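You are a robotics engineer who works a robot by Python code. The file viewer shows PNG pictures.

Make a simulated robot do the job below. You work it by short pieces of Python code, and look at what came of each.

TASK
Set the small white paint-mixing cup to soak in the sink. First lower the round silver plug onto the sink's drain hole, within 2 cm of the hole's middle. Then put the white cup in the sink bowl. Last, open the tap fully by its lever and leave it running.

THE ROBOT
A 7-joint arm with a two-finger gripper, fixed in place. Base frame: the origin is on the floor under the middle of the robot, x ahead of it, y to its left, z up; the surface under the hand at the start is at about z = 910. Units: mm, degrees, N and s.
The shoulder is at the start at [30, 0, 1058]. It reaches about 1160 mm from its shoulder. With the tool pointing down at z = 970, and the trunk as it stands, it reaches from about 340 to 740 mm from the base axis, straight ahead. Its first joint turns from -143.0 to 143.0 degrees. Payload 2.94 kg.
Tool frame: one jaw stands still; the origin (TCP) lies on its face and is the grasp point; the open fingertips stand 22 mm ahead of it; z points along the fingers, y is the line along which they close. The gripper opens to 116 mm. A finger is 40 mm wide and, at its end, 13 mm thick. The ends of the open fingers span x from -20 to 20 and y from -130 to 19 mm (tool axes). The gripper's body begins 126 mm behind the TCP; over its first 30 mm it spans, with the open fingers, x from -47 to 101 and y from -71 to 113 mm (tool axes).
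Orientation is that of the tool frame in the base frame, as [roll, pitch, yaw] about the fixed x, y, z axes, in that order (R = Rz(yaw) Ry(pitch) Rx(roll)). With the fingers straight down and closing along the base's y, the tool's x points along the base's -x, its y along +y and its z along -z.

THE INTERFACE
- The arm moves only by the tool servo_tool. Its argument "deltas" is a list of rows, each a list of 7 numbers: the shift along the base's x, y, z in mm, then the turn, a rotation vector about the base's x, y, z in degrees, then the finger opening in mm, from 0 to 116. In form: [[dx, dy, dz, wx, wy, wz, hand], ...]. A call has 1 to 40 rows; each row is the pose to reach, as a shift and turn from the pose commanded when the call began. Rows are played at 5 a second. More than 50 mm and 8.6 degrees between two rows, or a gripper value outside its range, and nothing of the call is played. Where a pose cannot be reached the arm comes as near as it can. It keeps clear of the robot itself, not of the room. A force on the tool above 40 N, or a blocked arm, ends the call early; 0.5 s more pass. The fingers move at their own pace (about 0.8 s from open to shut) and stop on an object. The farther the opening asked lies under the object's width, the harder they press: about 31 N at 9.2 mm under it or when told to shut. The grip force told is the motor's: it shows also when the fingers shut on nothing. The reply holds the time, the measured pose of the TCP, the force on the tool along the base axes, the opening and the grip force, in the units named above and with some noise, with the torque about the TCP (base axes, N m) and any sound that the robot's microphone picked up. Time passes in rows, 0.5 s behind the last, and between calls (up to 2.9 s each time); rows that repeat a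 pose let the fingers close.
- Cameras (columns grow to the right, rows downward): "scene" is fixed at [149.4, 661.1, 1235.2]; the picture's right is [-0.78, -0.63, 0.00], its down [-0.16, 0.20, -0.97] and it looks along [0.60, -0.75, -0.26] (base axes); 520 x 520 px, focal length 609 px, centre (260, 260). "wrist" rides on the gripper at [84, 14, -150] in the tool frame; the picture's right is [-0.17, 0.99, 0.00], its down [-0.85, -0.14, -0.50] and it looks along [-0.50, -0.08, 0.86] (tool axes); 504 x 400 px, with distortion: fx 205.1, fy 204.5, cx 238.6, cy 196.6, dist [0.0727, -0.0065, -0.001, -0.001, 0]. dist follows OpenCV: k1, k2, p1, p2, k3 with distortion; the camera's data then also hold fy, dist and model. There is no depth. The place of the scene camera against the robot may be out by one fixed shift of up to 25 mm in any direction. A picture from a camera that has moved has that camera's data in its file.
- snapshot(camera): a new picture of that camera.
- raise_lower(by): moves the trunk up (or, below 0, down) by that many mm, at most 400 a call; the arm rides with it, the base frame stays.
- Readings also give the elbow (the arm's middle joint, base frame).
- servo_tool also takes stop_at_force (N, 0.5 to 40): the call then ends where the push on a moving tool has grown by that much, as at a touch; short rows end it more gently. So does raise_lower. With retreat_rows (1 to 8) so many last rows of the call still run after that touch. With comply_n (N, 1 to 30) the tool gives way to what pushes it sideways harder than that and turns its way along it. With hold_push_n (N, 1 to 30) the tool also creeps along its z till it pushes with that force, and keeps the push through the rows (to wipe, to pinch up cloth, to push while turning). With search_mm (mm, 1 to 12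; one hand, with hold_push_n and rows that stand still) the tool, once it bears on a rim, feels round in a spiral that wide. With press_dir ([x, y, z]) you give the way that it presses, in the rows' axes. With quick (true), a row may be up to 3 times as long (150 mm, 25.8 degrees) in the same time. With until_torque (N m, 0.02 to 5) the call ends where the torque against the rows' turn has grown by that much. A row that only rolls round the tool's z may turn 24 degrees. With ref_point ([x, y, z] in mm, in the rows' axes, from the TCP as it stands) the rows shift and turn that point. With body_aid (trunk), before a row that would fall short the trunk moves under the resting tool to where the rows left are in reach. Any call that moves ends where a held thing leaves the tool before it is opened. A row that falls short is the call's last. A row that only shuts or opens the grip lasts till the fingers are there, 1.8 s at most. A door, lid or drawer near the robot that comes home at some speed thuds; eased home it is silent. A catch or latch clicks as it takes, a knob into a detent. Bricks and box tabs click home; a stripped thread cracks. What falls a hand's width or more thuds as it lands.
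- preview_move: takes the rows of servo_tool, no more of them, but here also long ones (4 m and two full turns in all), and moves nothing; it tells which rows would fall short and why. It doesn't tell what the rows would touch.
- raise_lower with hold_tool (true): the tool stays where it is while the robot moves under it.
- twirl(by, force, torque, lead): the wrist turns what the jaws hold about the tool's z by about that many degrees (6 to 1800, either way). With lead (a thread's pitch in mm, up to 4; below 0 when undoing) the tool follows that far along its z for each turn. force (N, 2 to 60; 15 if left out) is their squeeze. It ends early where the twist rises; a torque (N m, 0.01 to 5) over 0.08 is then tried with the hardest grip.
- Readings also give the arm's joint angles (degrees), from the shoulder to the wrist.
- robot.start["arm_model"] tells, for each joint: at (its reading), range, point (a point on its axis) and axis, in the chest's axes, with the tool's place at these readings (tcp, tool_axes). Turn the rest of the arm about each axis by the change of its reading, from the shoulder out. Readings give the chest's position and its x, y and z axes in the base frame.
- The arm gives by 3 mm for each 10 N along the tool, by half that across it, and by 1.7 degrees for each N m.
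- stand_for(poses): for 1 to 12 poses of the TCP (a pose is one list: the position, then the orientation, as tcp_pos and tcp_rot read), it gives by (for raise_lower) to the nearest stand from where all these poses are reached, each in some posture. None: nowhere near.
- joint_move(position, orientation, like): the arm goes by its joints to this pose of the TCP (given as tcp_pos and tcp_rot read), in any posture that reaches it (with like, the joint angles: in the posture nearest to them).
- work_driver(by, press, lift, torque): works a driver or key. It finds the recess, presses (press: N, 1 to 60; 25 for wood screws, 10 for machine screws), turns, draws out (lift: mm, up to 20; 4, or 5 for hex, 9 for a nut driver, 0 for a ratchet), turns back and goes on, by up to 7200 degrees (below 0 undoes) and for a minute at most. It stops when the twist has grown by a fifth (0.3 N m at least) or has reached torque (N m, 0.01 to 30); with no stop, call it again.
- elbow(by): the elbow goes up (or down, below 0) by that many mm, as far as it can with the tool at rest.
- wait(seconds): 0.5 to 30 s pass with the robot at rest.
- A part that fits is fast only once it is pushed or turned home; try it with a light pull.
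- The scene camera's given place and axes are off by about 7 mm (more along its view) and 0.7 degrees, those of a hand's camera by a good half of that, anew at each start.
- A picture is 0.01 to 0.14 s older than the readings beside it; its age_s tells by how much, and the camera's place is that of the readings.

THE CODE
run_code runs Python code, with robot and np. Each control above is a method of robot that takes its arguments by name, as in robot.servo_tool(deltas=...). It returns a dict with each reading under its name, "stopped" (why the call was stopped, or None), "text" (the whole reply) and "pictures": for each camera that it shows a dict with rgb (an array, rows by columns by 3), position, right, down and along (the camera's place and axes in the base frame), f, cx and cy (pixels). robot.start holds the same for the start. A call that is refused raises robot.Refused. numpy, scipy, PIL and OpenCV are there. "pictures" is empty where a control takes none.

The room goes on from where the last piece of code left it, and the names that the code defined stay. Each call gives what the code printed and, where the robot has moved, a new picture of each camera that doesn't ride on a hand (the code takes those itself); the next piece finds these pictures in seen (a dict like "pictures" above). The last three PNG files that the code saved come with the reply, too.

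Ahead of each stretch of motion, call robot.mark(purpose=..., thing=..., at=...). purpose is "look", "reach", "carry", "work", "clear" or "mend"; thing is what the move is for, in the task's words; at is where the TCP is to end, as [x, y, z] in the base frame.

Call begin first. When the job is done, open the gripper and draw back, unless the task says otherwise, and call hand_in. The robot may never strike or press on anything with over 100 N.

Request:
begin()

```text
The code runs in /workdir/runs/start0.
time: 0.0
tcp_pos: [534.7, -297.2, 1241.3]
tcp_rot: [179.9, -0.1, 180.0]
wrist_force: [1.1, -0.9, 0.4]
moment: [0.01, -0.02, 0.04]
opening: 116.2
grip_force: 0.1
joint angles: [36.3, 14.2, -3.3, 6.5, 5.2, 37.1, -30.0]
elbow: [334.3, -179.8, 1534.3]
trunk travel left (down, up): [-236.0, 254.0]
chest position: [2.5, -0.8, 1141.8]
chest axes: [[1.0, 0.0, -0.0017], [0.0, 1.0, 0.0012], [0.0017, -0.0012, 1.0]]
at 0 s; pictures: scene
```

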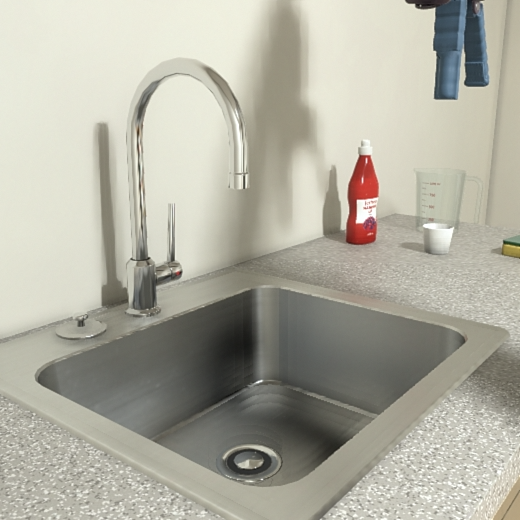

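```python
from PIL import Image
import cv2
print(robot.start.keys())
print(robot.start['arm_model'])
s=robot.snapshot(camera='scene'); w=robot.snapshot(camera='wrist')
print(s['text']); print(w['text'])
S0=s['pictures']['scene']; W0=w['pictures']['wrist']
for P in (S0,W0): print({k:v for k,v in P.items() if k!='rgb'})
Image.fromarray(S0['rgb']).resize((1560,1560),Image.LANCZOS).save('s0.png')
Image.fromarray(W0['rgb']).resize((1512,1200),Image.LANCZOS).save('w0.png')
```

```text
dict_keys(['stopped', 'text', 'time', 'tcp_pos', 'tcp_rot', 'wrist_force', 'moment', 'opening', 'grip_force', 'joint angles', 'elbow', 'trunk travel left (down, up)', 'chest position', 'chest axes', 'pictures', 'arm_model'])
{'at': [36.33, 14.18, -3.28, 6.5, 5.19, 37.06, -30.02], 'range': [[-141.0, 141.0], [-24.0, 37.0], [-36.0, 36.0], [-17.0, 37.0], [-164.0, 164.0], [-39.0, 39.0], [-172.0, 172.0]], 'point': [[28.2, 1.3, -84.0], [67.3, -27.6, 127.2], [143.7, -78.9, 227.8], [332.9, -180.2, 392.5], [387.9, -212.0, 417.3], [529.5, -293.8, 366.6], [529.6, -293.9, 306.6]], 'axis': [[0.0017, -0.0012, -1.0], [1.7771, 2.417, 0.0002], [1.1897, -0.8746, -1.3489], [2.106, 3.384, -0.3367], [0.8068, -0.4659, 0.3634], [1.5003, 2.5979, 0.0001], [0.0018, -0.001, -1.0]], 'slides': [False, False, False, False, False, False, False], 'tcp': [530.0, -294.1, 103.6], 'tool_axes': [[-1.0, -0.0003, -0.0018], [-0.0003, 1.0, -0.001], [0.0018, -0.001, -1.0]]}
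taken
taken
{'position': array([ 149.4,  661.1, 1235.2]), 'right': array([-0.7797, -0.6262,  0.    ]), 'down': array([-0.1622,  0.202 , -0.9659]), 'along': array([ 0.6048, -0.753 , -0.259 ]), 'f': 608.6, 'cx': 260.0, 'cy': 260.0, 'age_s': 0.028}
{'position': array([ 449.6, -283.6, 1392.2]), 'right': array([0.1647, 0.9863, 0.0011]), 'down': array([ 0.8537, -0.1432,  0.5007]), 'along': array([ 0.494 , -0.0815, -0.8656]), 'f': 205.1, 'cx': 238.6, 'cy': 196.6, 'fy': 204.5, 'dist': array([ 0.0727, -0.0065, -0.001 , -0.001 ,  0.    ]), 'model': 'radial', 'age_s': 0.039}
at 0 s; pictures: s0.png, w0.png
```

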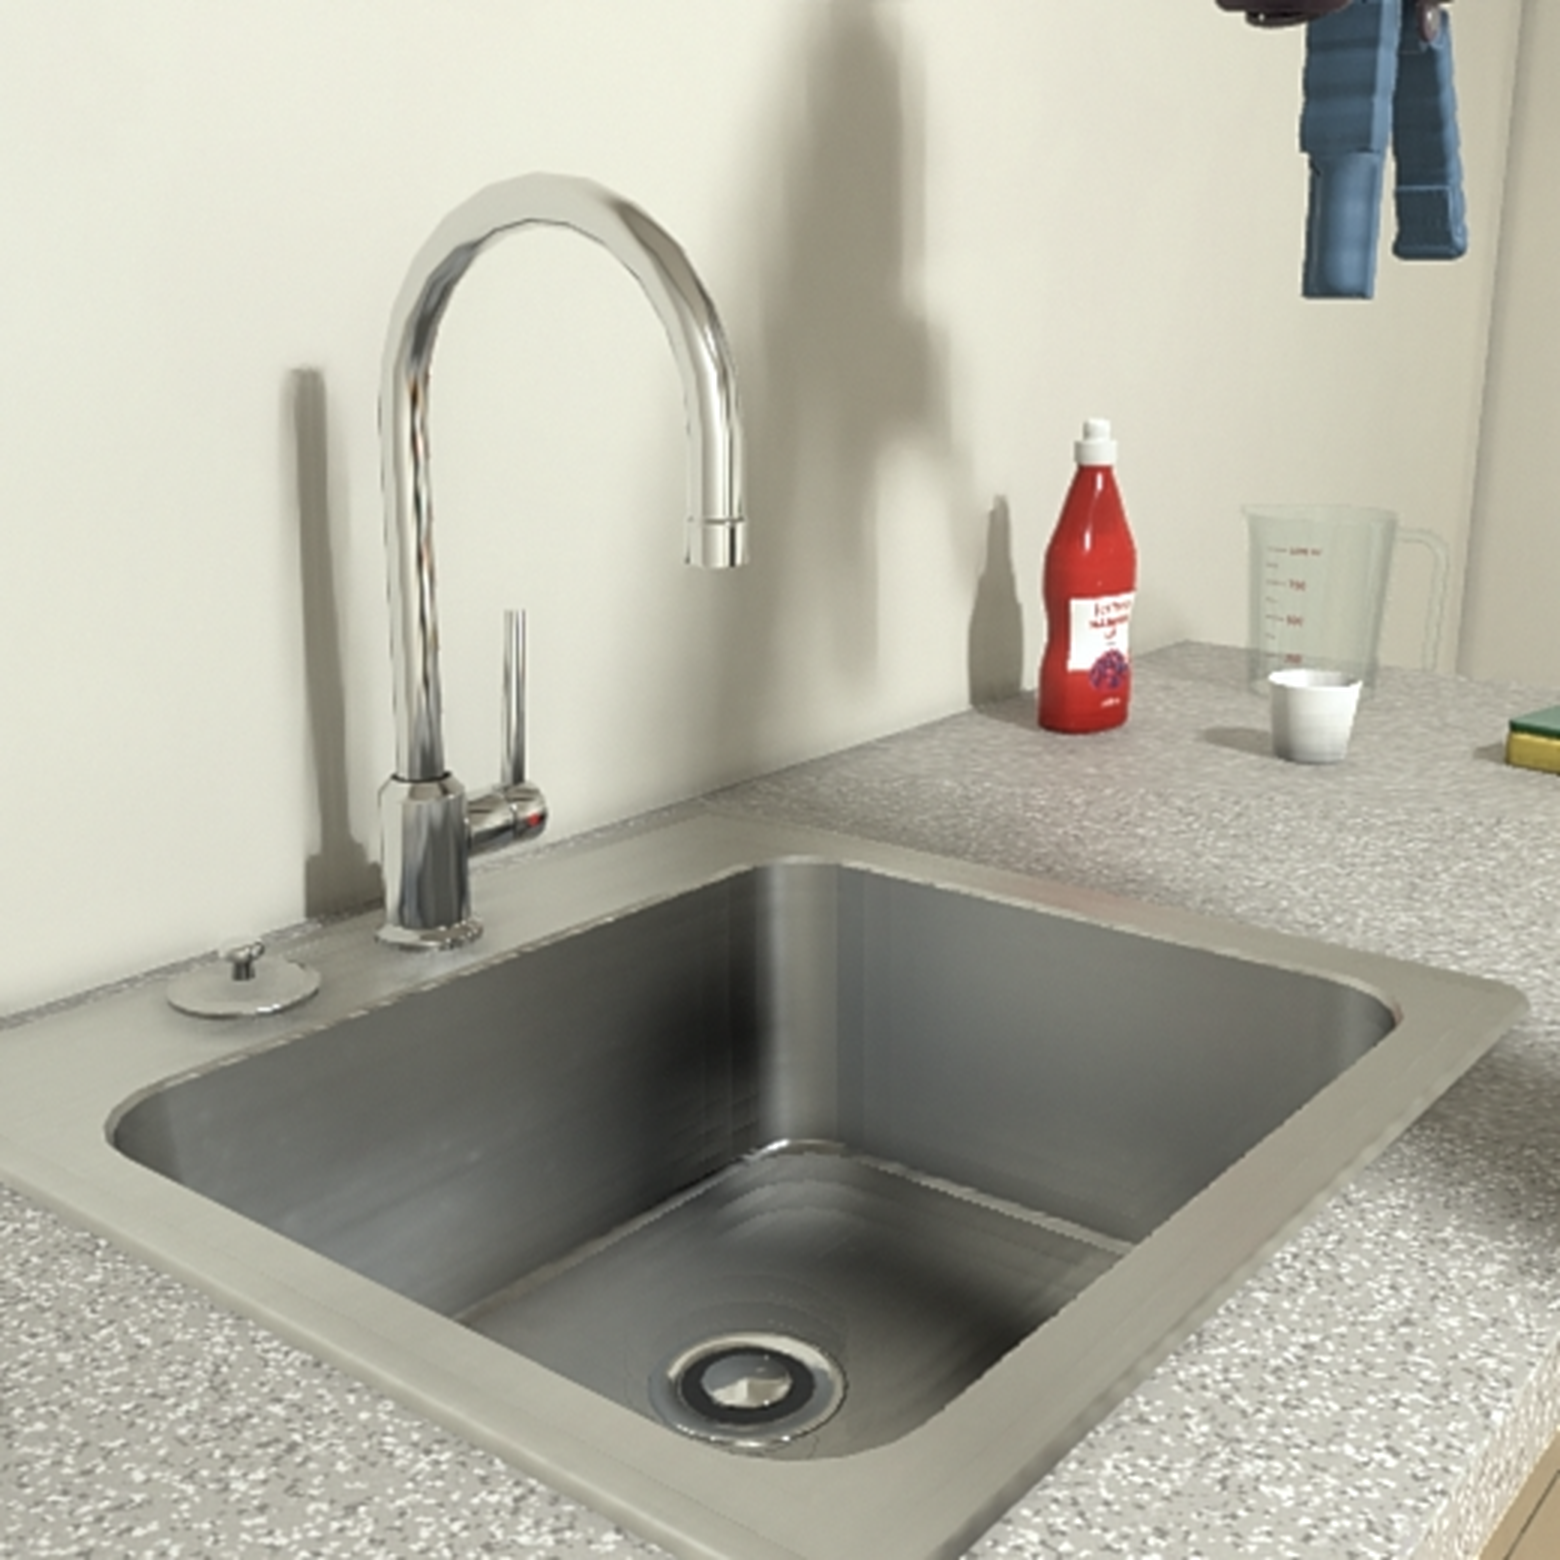

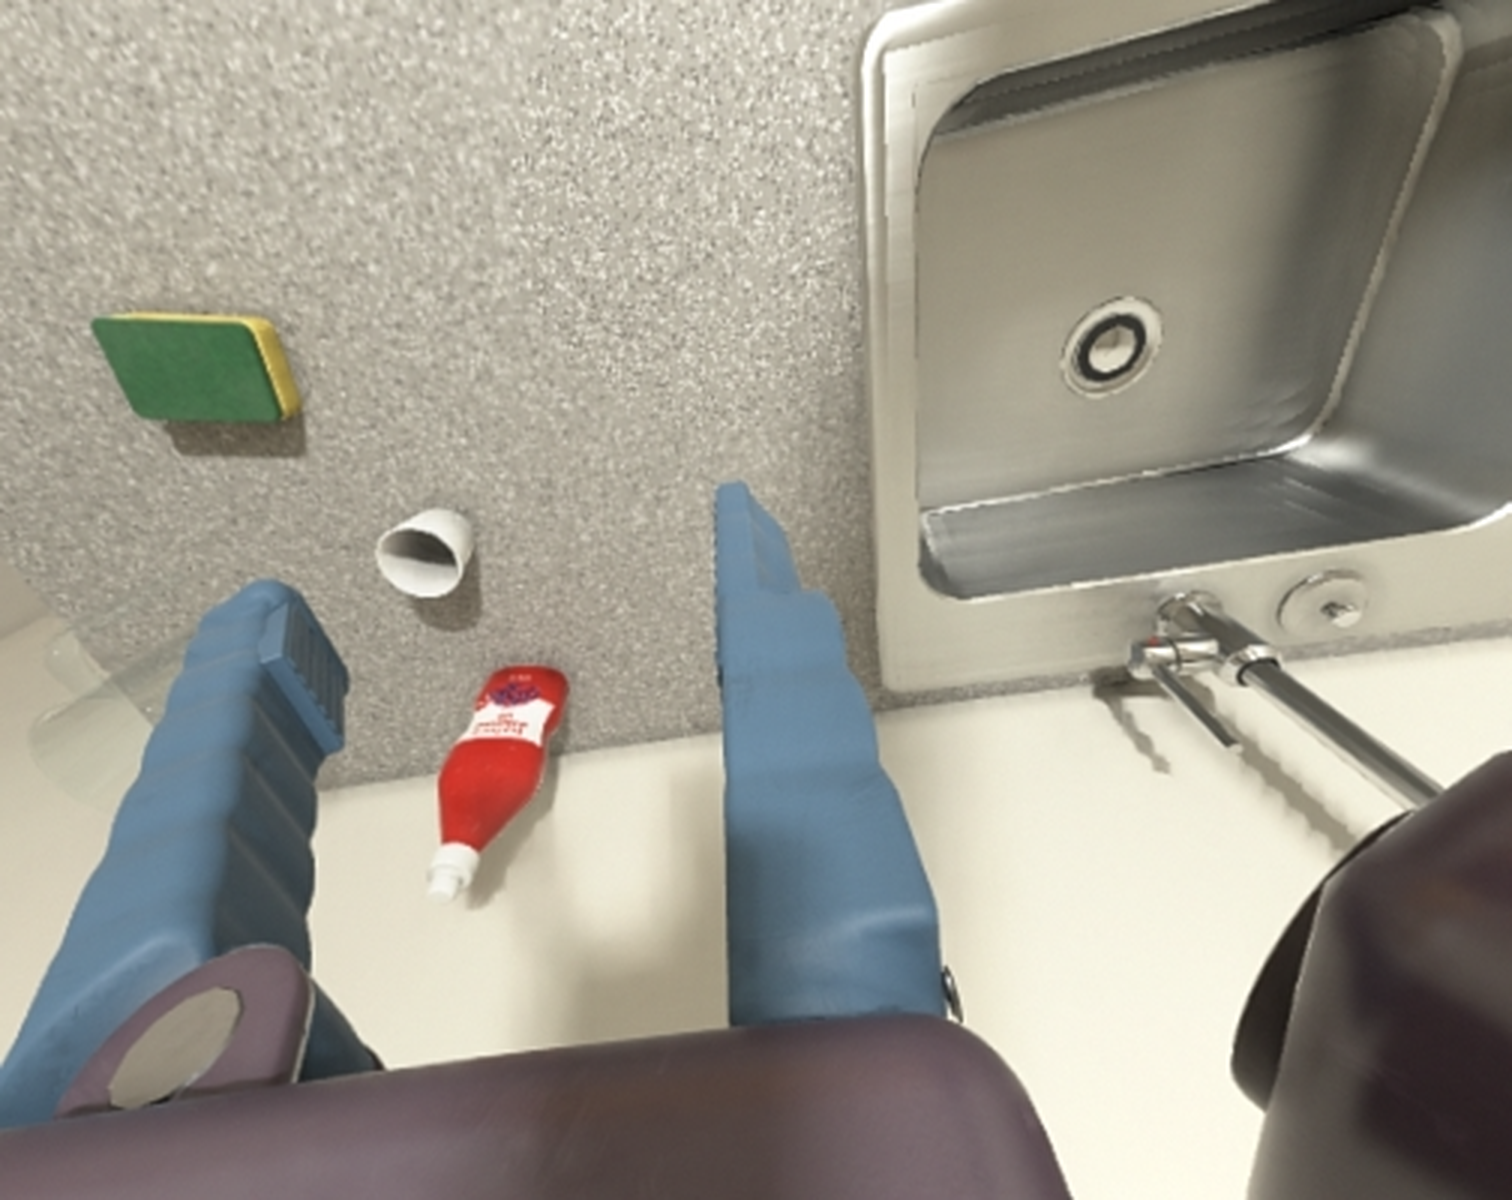

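```python
from scipy.spatial.transform import Rotation as Rot
np.set_printoptions(precision=1,suppress=True)
def ray(P,u,v):
    if 'dist' in P:
        K=np.array([[P['f'],0,P['cx']],[0,P['fy'],P['cy']],[0,0,1.]])
        x,y=cv2.undistortPointsIter(np.array([[[u,v]]],float),K,np.array(P['dist'],float),None,None,(3,100,1e-9))[0,0]
    else: x,y=(u-P['cx'])/P['f'],(v-P['cy'])/P['f']
    d=np.array(P['right'])*x+np.array(P['down'])*y+np.array(P['along'])
    return np.array(P['position'],float),d/np.linalg.norm(d)
def proj(P,X):
    X=np.atleast_2d(np.array(X,float))-P['position']
    c=np.stack([X@P['right'],X@P['down'],X@P['along']],1)
    K=np.array([[P['f'],0,P['cx']],[0,P.get('fy',P['f']),P['cy']],[0,0,1.]])
    return cv2.projectPoints(c,np.zeros(3),np.zeros(3),K,np.array(P.get('dist',np.zeros(5)),float))[0][:,0]
def onz(P,u,v,z):
    o,d=ray(P,u,v); return o+d*(z-o[2])/d[2]
def tri(obs):
    A=np.zeros((3,3));b=np.zeros(3);R=[]
    for P,u,v in obs:
        o,d=ray(P,u,v);M=np.eye(3)-np.outer(d,d);A+=M;b+=M@o;R.append((o,M))
    X=np.linalg.solve(A,b)
    return X,[round(float(np.linalg.norm(M@(X-o))),1) for o,M in R]
def crop(P,u0,v0,u1,v1,name,k=None):
    k=k or max(1,int(1200/max(u1-u0,v1-v0)))
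    Image.fromarray(P['rgb'][v0:v1,u0:u1]).resize(((u1-u0)*k,(v1-v0)*k),Image.BICUBIC).save(name); print(name,'origin',u0,v0,'k',k)
f=lambda a:(a+.5)/3-.5
pairs={'drain':((748,1385),(1111,347)),'plugknob':((243,950),(1343,614)),'plugdisc':((243,985),(1325,605)),'levertop':((515,610),(1233,744)),'cuprim':((1315,680),(420,562)),'bottletop':((1097,422),(446,893)),'leverhub':((515,810),(1153,655)),'tapbase':((430,935),(1187,613))}
for k,(a,b) in pairs.items():
    print(k,*tri([(S0,f(a[0]),f(a[1])),(W0,f(b[0]),f(b[1]))]),onz(S0,f(a[0]),f(a[1]),912),onz(W0,f(b[0]),f(b[1]),912))
print('wall',[onz(W0,f(u),f(v),910) for u,v in [(330,790),(700,735),(900,708),(1500,637)]],[onz(S0,f(u),f(v),910) for u,v in [(0,1017),(700,797),(1180,643)]])
print('bowl',[onz(W0,f(u),f(v),912) for u,v in [(918,200),(918,540),(980,597),(1450,532),(1020,70),(1300,3)]])
print('bowl',[onz(S0,f(u),f(v),912) for u,v in [(170,1080),(740,870),(880,870),(1340,977),(1370,1055),(920,1430),(680,1440),(140,1165)]])
crop(S0,40,180,220,360,'a.png');crop(W0,360,170,480,270,'b.png');crop(S0,200,420,300,500,'c.png')
```

```text
drain [624.2  82.6 738.3] [8.6, 8.6] [465.2 284.1 912. ] [571.8 -18.4 912. ]
plugknob [832.7 195.2 933.7] [10.9, 10.9] [909.6 151.1 912. ] [837.5 205.2 912. ]
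plugdisc [834.3 195.6 916.5] [10.8, 10.8] [868.5 180.2 912. ] [825.3 188.4 912. ]
levertop [ 827.4   23.  1068.4] [11.9, 11.9] [1556.2 -644.2  912. ] [985.1 152.3 912. ]
cuprim [ 631.8 -537.2  974.6] [5.2, 5.2] [ 755.9 -828.3  912. ] [ 653.1 -576.6  912. ]
bottletop [ 797.3 -515.6 1140.1] [8.1, 8.1] [ 2496.9 -3554.9   912. ] [1088.2 -722.   912. ]
leverhub [825.6  29.9 966.1] [10.3, 10.3] [ 992.7 -114.7  912. ] [859.2  59.7 912. ]
tapbase [827.5  88.8 912.9] [10.8, 10.8] [852.8  76.7 912. ] [815.7  80.  912. ]
wall [array([ 900.4, -777.7,  910. ]), array([ 893.9, -375. ,  910. ]), array([ 890.7, -169.2,  910. ]), array([884.5, 336.5, 910. ])] [array([926.6, 272.2, 910. ]), array([ 925.1, -218.5,  910. ]), array([ 930.4, -921.4,  910. ])]
bowl [array([ 458., -153.,  912.]), array([ 702.5, -150.9,  912. ]), array([769.2, -97. , 912. ]), array([767.5, 257.1, 912. ]), array([406.7, -96.5, 912. ]), array([409.4,  47.8, 912. ])]
bowl [array([799.5, 265.7, 912. ]), array([ 798.2, -108.8,  912. ]), array([ 735. , -159.5,  912. ]), array([ 460.1, -161.4,  912. ]), array([412.6, -78.7, 912. ]), array([411.1, 270. , 912. ]), array([462.9, 317.8, 912. ]), array([739.9, 318. , 912. ])]
a.png origin 40 180 k 6
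b.png origin 360 170 k 10
c.png origin 200 420 k 12
at 0 s; pictures: a.png, b.png, c.png
```

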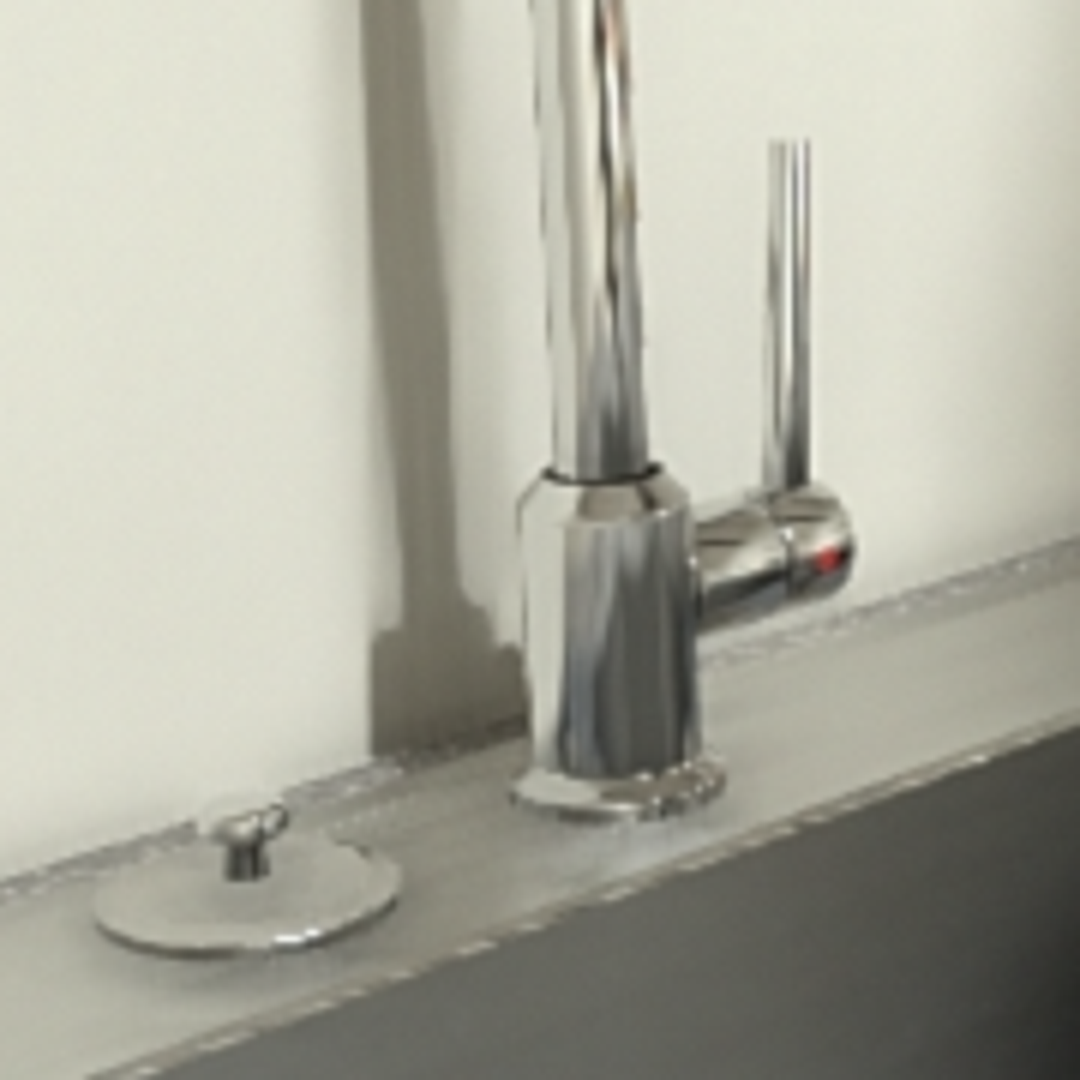

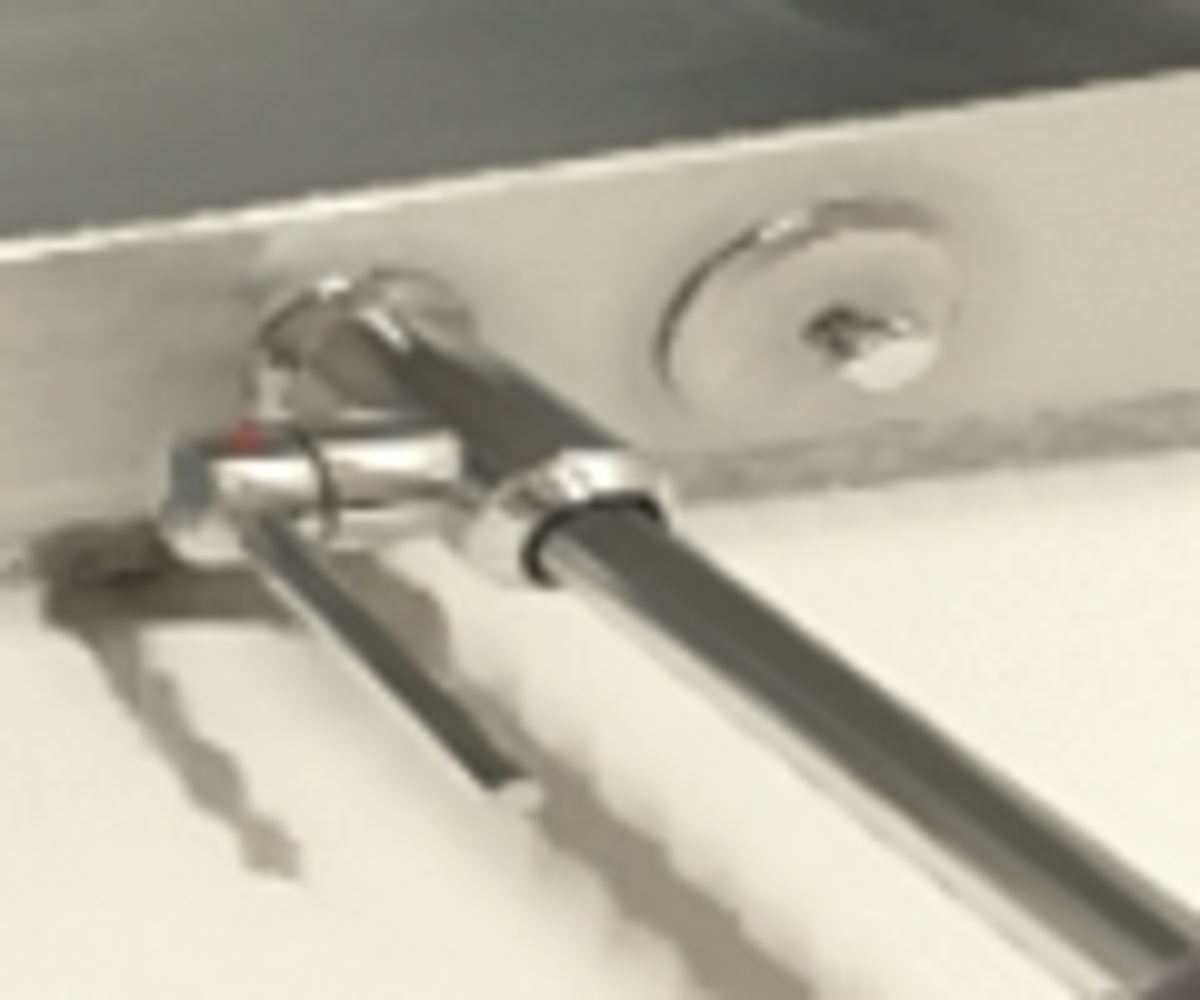

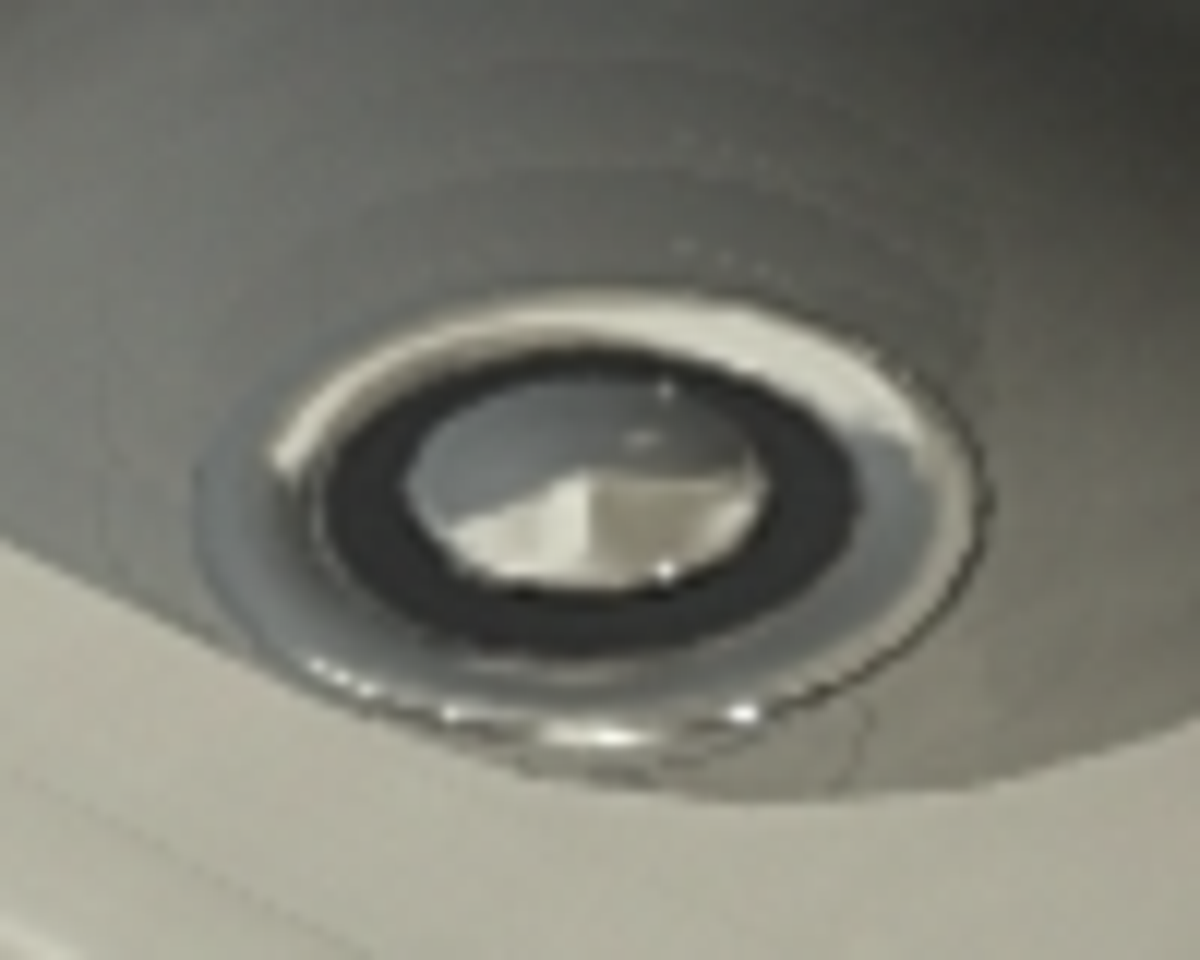

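```python
crop(S0,400,0,520,120,'a.png');crop(S0,400,200,480,280,'b.png');crop(W0,110,150,180,220,'c.png')
from scipy.optimize import least_squares
def adj(P,p):
    Q=dict(P);R=Rot.from_rotvec(np.radians(p[3:6])).as_matrix()
    Q['position']=np.array(P['position'])+p[:3]
    for k in('right','down','along'):Q[k]=R@np.array(P[k])
    return Q
names=list(pairs)
X0=np.array([tri([(S0,f(a[0]),f(a[1])),(W0,f(b[0]),f(b[1]))])[0] for a,b in pairs.values()])
def res(p):
    S=adj(S0,p[:6]);W=adj(W0,p[6:12]);X=p[12:].reshape(-1,3);r=[]
    for i,(a,b) in enumerate(pairs.values()):
        r+=list((proj(S,X[i])[0]-f(np.array(a)))/1.0)+list((proj(W,X[i])[0]-f(np.array(b)))/0.8)
    r+=list(p[:3]/15)+list(p[3:6]/.5)+list(p[6:9]/2.5)+list(p[9:12]/.3)
    r+=list((proj(S,[534.7,-297.2+7,1219.3])[0]-f(np.array([1338,298])))/1.5)
    r.append((X[names.index('tapbase')][2]-915)/3)
    # shared lines
    r.append((onz(S,f(700),f(797),910)[0]-onz(W,f(900),f(708),910)[0])/4)
    r.append((onz(S,f(0),f(1017),910)[0]-onz(W,f(1500),f(637),910)[0])/4)
    r.append((onz(S,f(170),f(1080),912)[0]-onz(W,f(1450),f(532),912)[0])/4)
    r.append((onz(S,f(1370),f(1055),912)[0]-onz(W,f(1020),f(70),912)[0])/4)
    r.append((onz(S,f(880),f(870),912)[1]-onz(W,f(918),f(540),912)[1])/6)
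    return np.array(r)
o=least_squares(res,np.r_[np.zeros(12),X0.ravel()]);p=o.x
print(p[:12],o.cost)
for n,X in zip(names,p[12:].reshape(-1,3)):print(n,X)
pS=p[:6].copy();S=adj(S0,pS)
def ony(P,u,v,y):
    o,d=ray(P,u,v); return o+d*(y-o[1])/d[1]
print('spout',[ony(S,f(u),f(v),83) for u,v in [(717,565),(540,175),(412,500),(715,400)]])
print('bowl',[onz(S,f(u),f(v),912) for u,v in [(170,1080),(740,870),(880,870),(1340,977),(1370,1055),(920,1430),(680,1440),(140,1165)]])
def Rdown(yaw=0,tilt=0):
    # tool down, tilted so fingers point forward(+x) by tilt, then yaw about z
    return Rot.from_euler('z',yaw,degrees=True)*Rot.from_euler('y',-tilt,degrees=True)*Rot.from_euler('xyz',[180,0,180],degrees=True)
def eul(R): return [float(a) for a in R.as_euler('xyz',degrees=True)]
for t in (0,5,10,15,20,25,30,40):
    R=Rdown(0,t)
    print(t,R.apply([0,0,1]),robot.stand_for(poses=[[820,200,945]+eul(R)])['text'],'|',robot.stand_for(poses=[[615,90,770]+eul(R)])['text'])
```

```text
a.png origin 400 0 k 10
b.png origin 400 200 k 15
c.png origin 110 150 k 17
[  5.  -22.5 -13.9  -0.2   0.3  -0.1   0.1   0.7   1.5   0.2  -0.1   0. ] 3.4813654621116483
drain [617.3  79.5 743.7]
plugknob [822.1 187.4 935.1]
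plugdisc [823.6 187.8 918.2]
levertop [ 819.1   17.9 1066. ]
cuprim [ 631.1 -541.4  967.2]
bottletop [ 796.4 -519.6 1133.3]
leverhub [816.6  25.6 965.7]
tapbase [817.8  83.4 914.2]
spout [array([ 631.5,   83. , 1114.6]), array([ 726.9,   83. , 1266.8]), array([ 816.9,   83. , 1127. ]), array([ 632.3,   83. , 1179.6])]
bowl [array([771.1, 260.3, 912. ]), array([771.7, -99. , 912. ]), array([ 712.2, -148.5,  912. ]), array([ 450.3, -153.3,  912. ]), array([404.7, -73.7, 912. ]), array([402.9, 262.8, 912. ]), array([452.1, 308.9, 912. ]), array([714.6, 310. , 912. ])]
0 [ 0.  0. -1.] by: None | by: 0.0
5 [ 0.1  0.  -1. ] by: None | by: 0.0
10 [ 0.2  0.  -1. ] by: None | by: 0.0
15 [ 0.3  0.  -1. ] by: None | by: 0.0
20 [ 0.3  0.  -0.9] by: 100.0 | by: 0.0
25 [ 0.4  0.  -0.9] by: 0.0 | by: 0.0
30 [ 0.5  0.  -0.9] by: 0.0 | by: 0.0
40 [ 0.6  0.  -0.8] by: 0.0 | by: 0.0
at 0 s; pictures: scene, a.png, b.png, c.png
```

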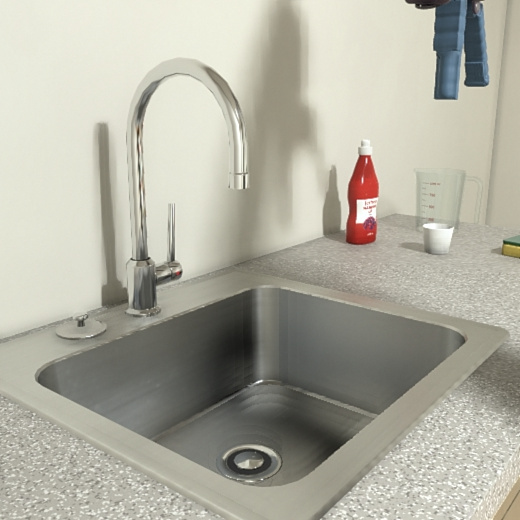

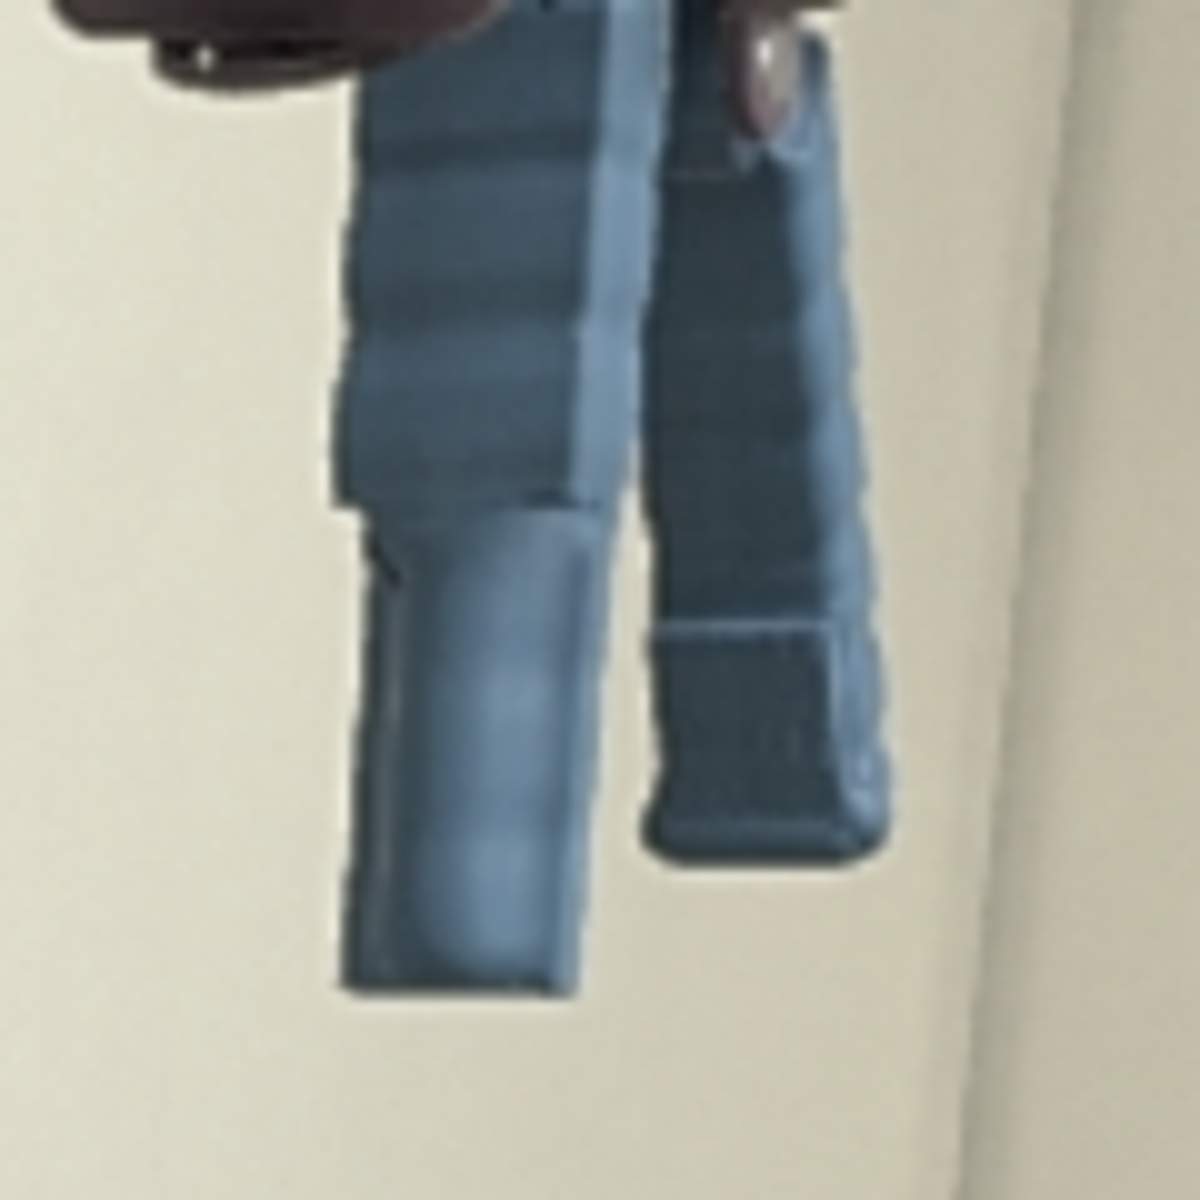

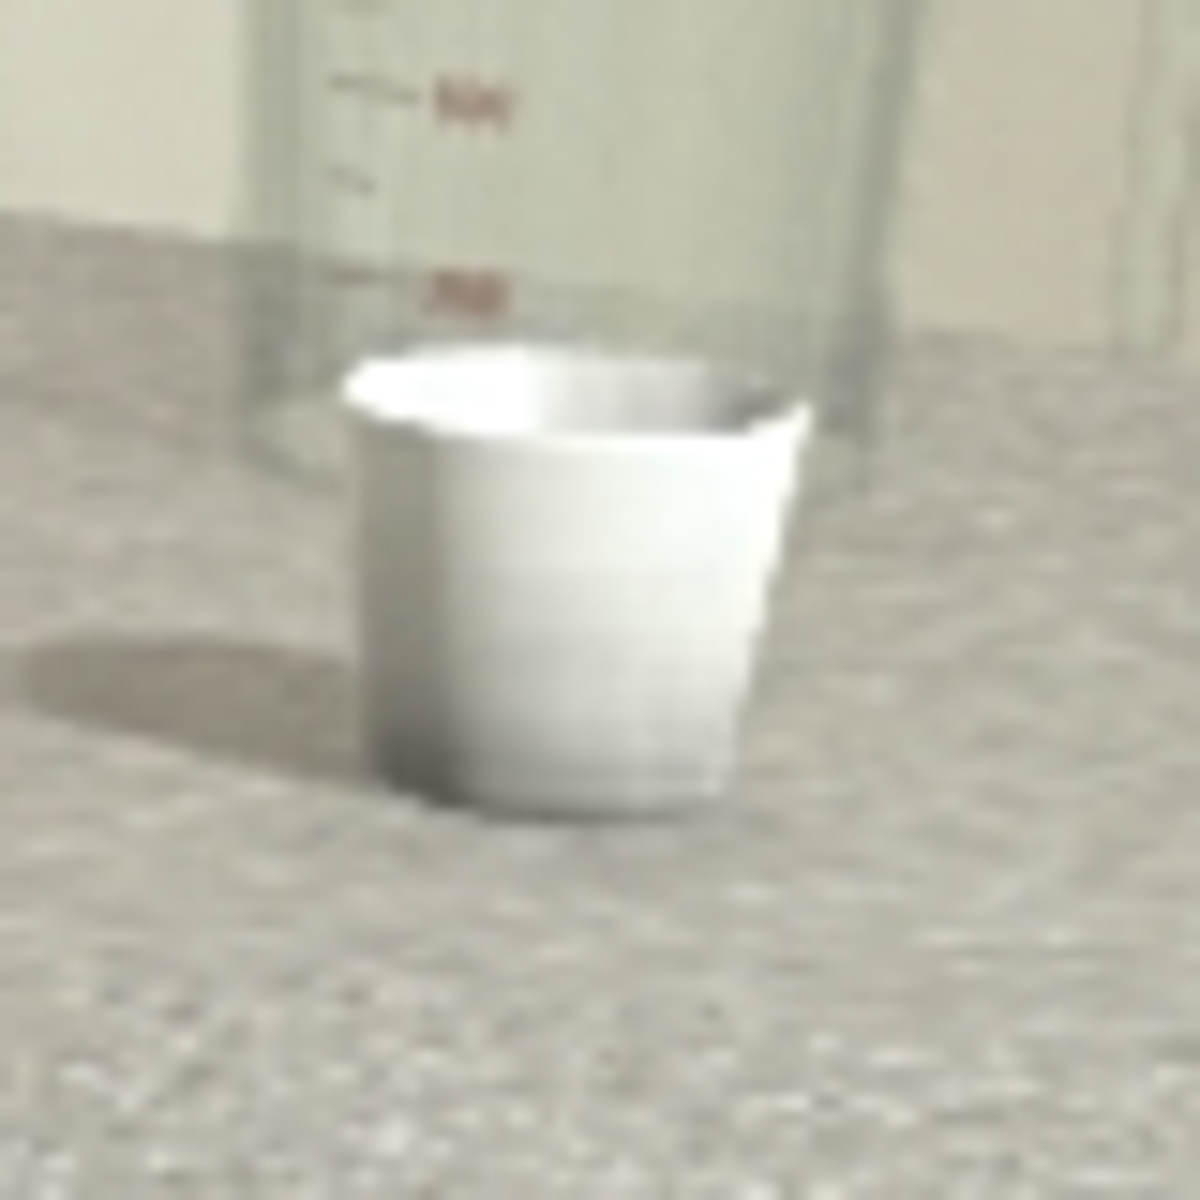

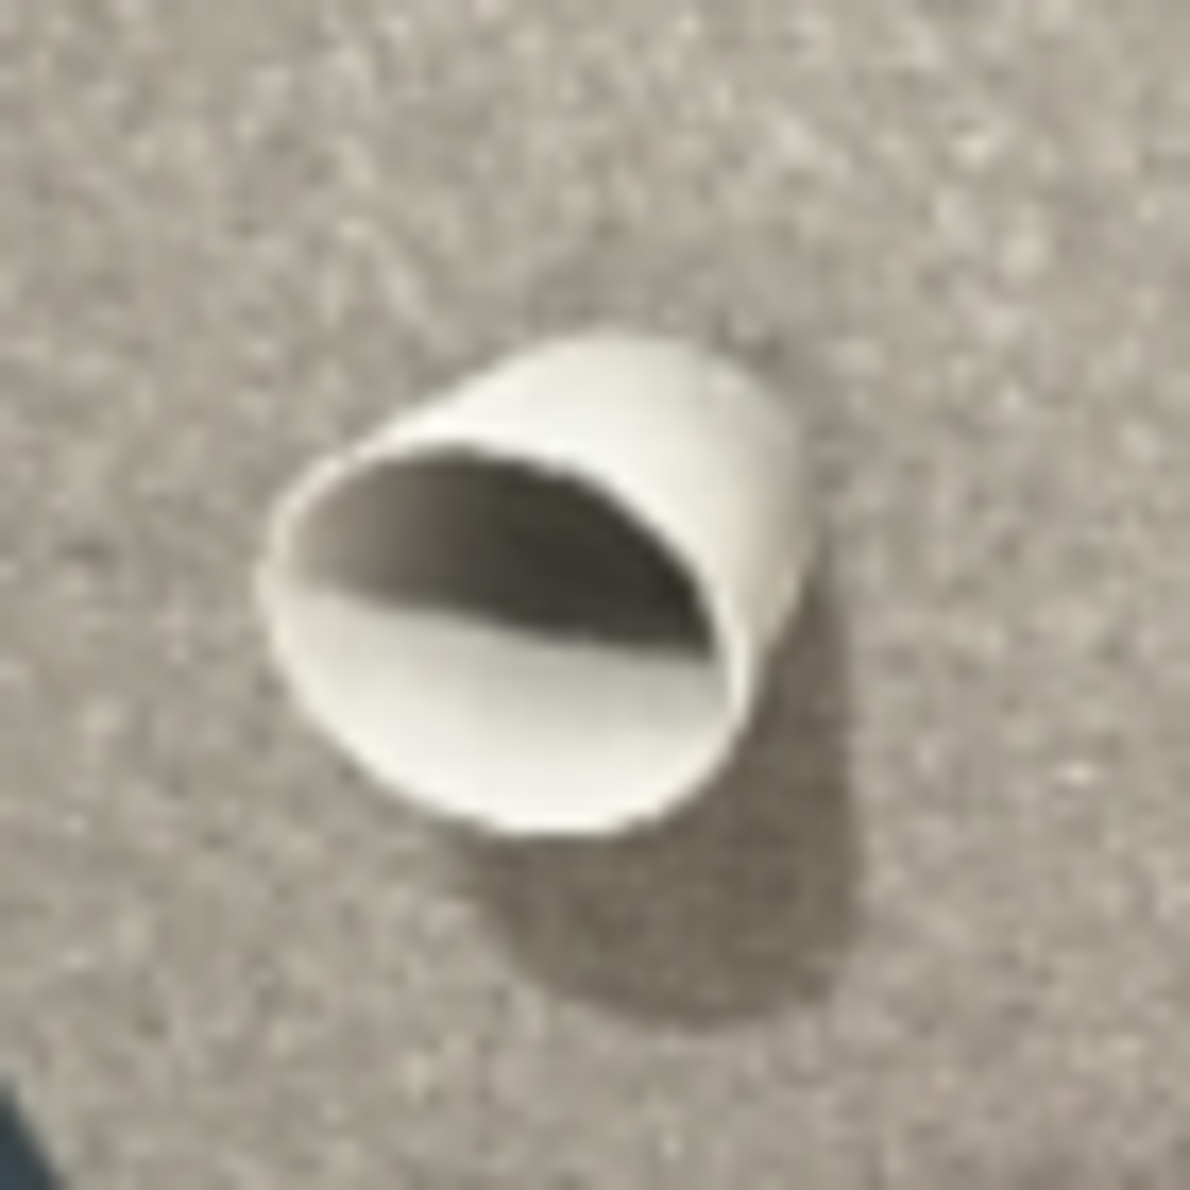

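```python
from scipy.interpolate import CubicSpline, PchipInterpolator
cur={'p':np.array(robot.start['tcp_pos'],float),'R':Rot.from_euler('xyz',robot.start['tcp_rot'],degrees=True),'g':116.}
def plan(wps,v=42,w=7.0,start=None,ease=True,nmin=3):
    st=start or cur
    P=np.array([st['p']]+[np.array(a[0],float) for a in wps])
    Rs=[st['R']]+[a[1] for a in wps]; G=[st['g']]+[a[2] for a in wps]
    RV=np.array([(r*st['R'].inv()).as_rotvec(degrees=True) for r in Rs])
    seg=[max(np.linalg.norm(P[i+1]-P[i])/v,np.degrees((Rs[i+1]*Rs[i].inv()).magnitude())/w,1e-2) for i in range(len(wps))]
    T=np.r_[0,np.cumsum(seg)]
    fp=PchipInterpolator(T,P);fr=PchipInterpolator(T,RV);fg=PchipInterpolator(T,G)
    tt=np.linspace(0,T[-1],2000)
    c=np.r_[0,np.cumsum(np.maximum(np.maximum(np.linalg.norm(np.diff(fp(tt),axis=0),axis=1)/v,np.linalg.norm(np.diff(fr(tt),axis=0),axis=1)/w),1e-9))]
    L=c[-1]; n=nmin
    while True:
        sp=np.array([min(1,(i+1)/3,(n-i)/3) if ease else 1 for i in range(n)],float)
        if sp.sum()>=L:break
        n+=1
    ts=np.interp(np.cumsum(sp)/sp.sum()*L,c,tt)
    return [[float(x) for x in np.r_[fp(t)-st['p'],fr(t),np.clip(fg(t),0,116)]] for t in ts]
def show(r):
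    print({k:r.get(k) for k in('stopped','time','tcp_pos','tcp_rot','wrist_force','moment','opening','grip_force','joint angles','elbow','chest position')})
def run(rows,**kw):
    r=robot.servo_tool(deltas=rows,**kw)
    l=rows[-1]
    p=cur['p']+l[:3];R=Rot.from_rotvec(l[3:6],degrees=True)*cur['R']
    if r['stopped'] or np.linalg.norm(p-r['tcp_pos'])>4 or 'comply_n' in kw:
        p=np.array(r['tcp_pos'],float);R=Rot.from_euler('xyz',r['tcp_rot'],degrees=True)
    cur.update(p=p,R=R,g=l[6]);print(r['text']);return r
for yaw in (10,0,-10,-20,-30):
    print(yaw,[ (t,robot.stand_for(poses=[[818,200,948]+eul(Rdown(yaw,t))])['text']) for t in (20,22,24,26,28,30,33)])
for yaw,t in [(0,26),(-10,28),(-10,30),(-15,30)]:
    Rg=Rdown(yaw,t)
    rows=plan([([515,-20,1170],Rdown(yaw/2,t*.5),70),([575,215,1090],Rg,45),([770,215,1010],Rg,45),([818,205,948],Rg,45)])
    print(yaw,t,len(rows),robot.preview_move(deltas=rows)['text'])
```

```text
10 [(20, 'by: 100.0'), (22, 'by: 100.0'), (24, 'by: 0.0'), (26, 'by: 0.0'), (28, 'by: 0.0'), (30, 'by: 0.0'), (33, 'by: 0.0')]
0 [(20, 'by: 100.0'), (22, 'by: 100.0'), (24, 'by: 100.0'), (26, 'by: 0.0'), (28, 'by: 0.0'), (30, 'by: 0.0'), (33, 'by: 0.0')]
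-10 [(20, 'by: 100.0'), (22, 'by: 100.0'), (24, 'by: 100.0'), (26, 'by: 0.0'), (28, 'by: 0.0'), (30, 'by: 0.0'), (33, 'by: 0.0')]
-20 [(20, 'by: 100.0'), (22, 'by: 100.0'), (24, 'by: 100.0'), (26, 'by: 100.0'), (28, 'by: 100.0'), (30, 'by: 0.0'), (33, 'by: 0.0')]
-30 [(20, 'by: None'), (22, 'by: None'), (24, 'by: 100.0'), (26, 'by: 100.0'), (28, 'by: 100.0'), (30, 'by: 100.0'), (33, 'by: 100.0')]
0 26 23 every row is in reach
-10 28 23 every row is in reach
-10 30 23 every row is in reach
-15 30 23 every row is in reach
at 0 s; pictures: scene
```

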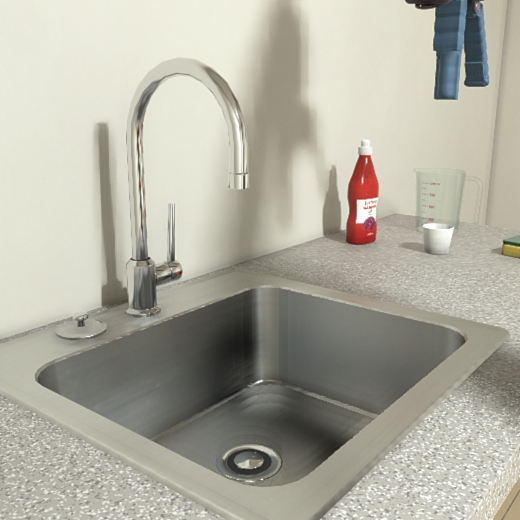

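```python
Rg=Rdown(-8,27)
rows=plan([([520,-20,1160],Rdown(-4,15),75),([560,170,1085],Rdown(-7,24),52),([660,220,1035],Rg,45)])
print(len(rows),robot.preview_move(deltas=rows+[[818-534.7,205+297.2,946-1241.3]+rows[-1][3:]])['text'])
robot.mark(purpose='reach',thing='round silver plug',at=[816,200,948])
r=run(rows)
def snap():
    return robot.snapshot(camera='scene')['pictures']['scene'],robot.snapshot(camera='wrist')['pictures']['wrist']
S1,W1=snap();r1=r
crop(S1,0,0,520,520,'a.png',3);crop(W1,0,0,504,400,'b.png',3)
```

```text
17 every row is in reach
time: 4.7
tcp_pos: [658.7, 222.7, 1037.1]
tcp_rot: [-179.9, 26.9, 172.1]
wrist_force: [-0.1, -0.3, -0.4]
moment: [0.03, 0.08, 0.0]
opening: 45.9
grip_force: 0.1
joint angles: [3.7, 11.5, -27.9, 18.0, 34.2, 14.0, 28.6]
elbow: [323.6, 202.6, 1417.9]
joints allow a turn about the tool's z of: [140.0, -230.0]
trunk travel left (down, up): [-236.0, 254.0]
chest position: [3.1, 1.7, 1141.3]
chest axes: [[1.0, -0.0001, -0.0018], [0.0001, 1.0, -0.0009], [0.0018, 0.0009, 1.0]]
a.png origin 0 0 k 3
b.png origin 0 0 k 3
at 5 s; pictures: scene, a.png, b.png
```

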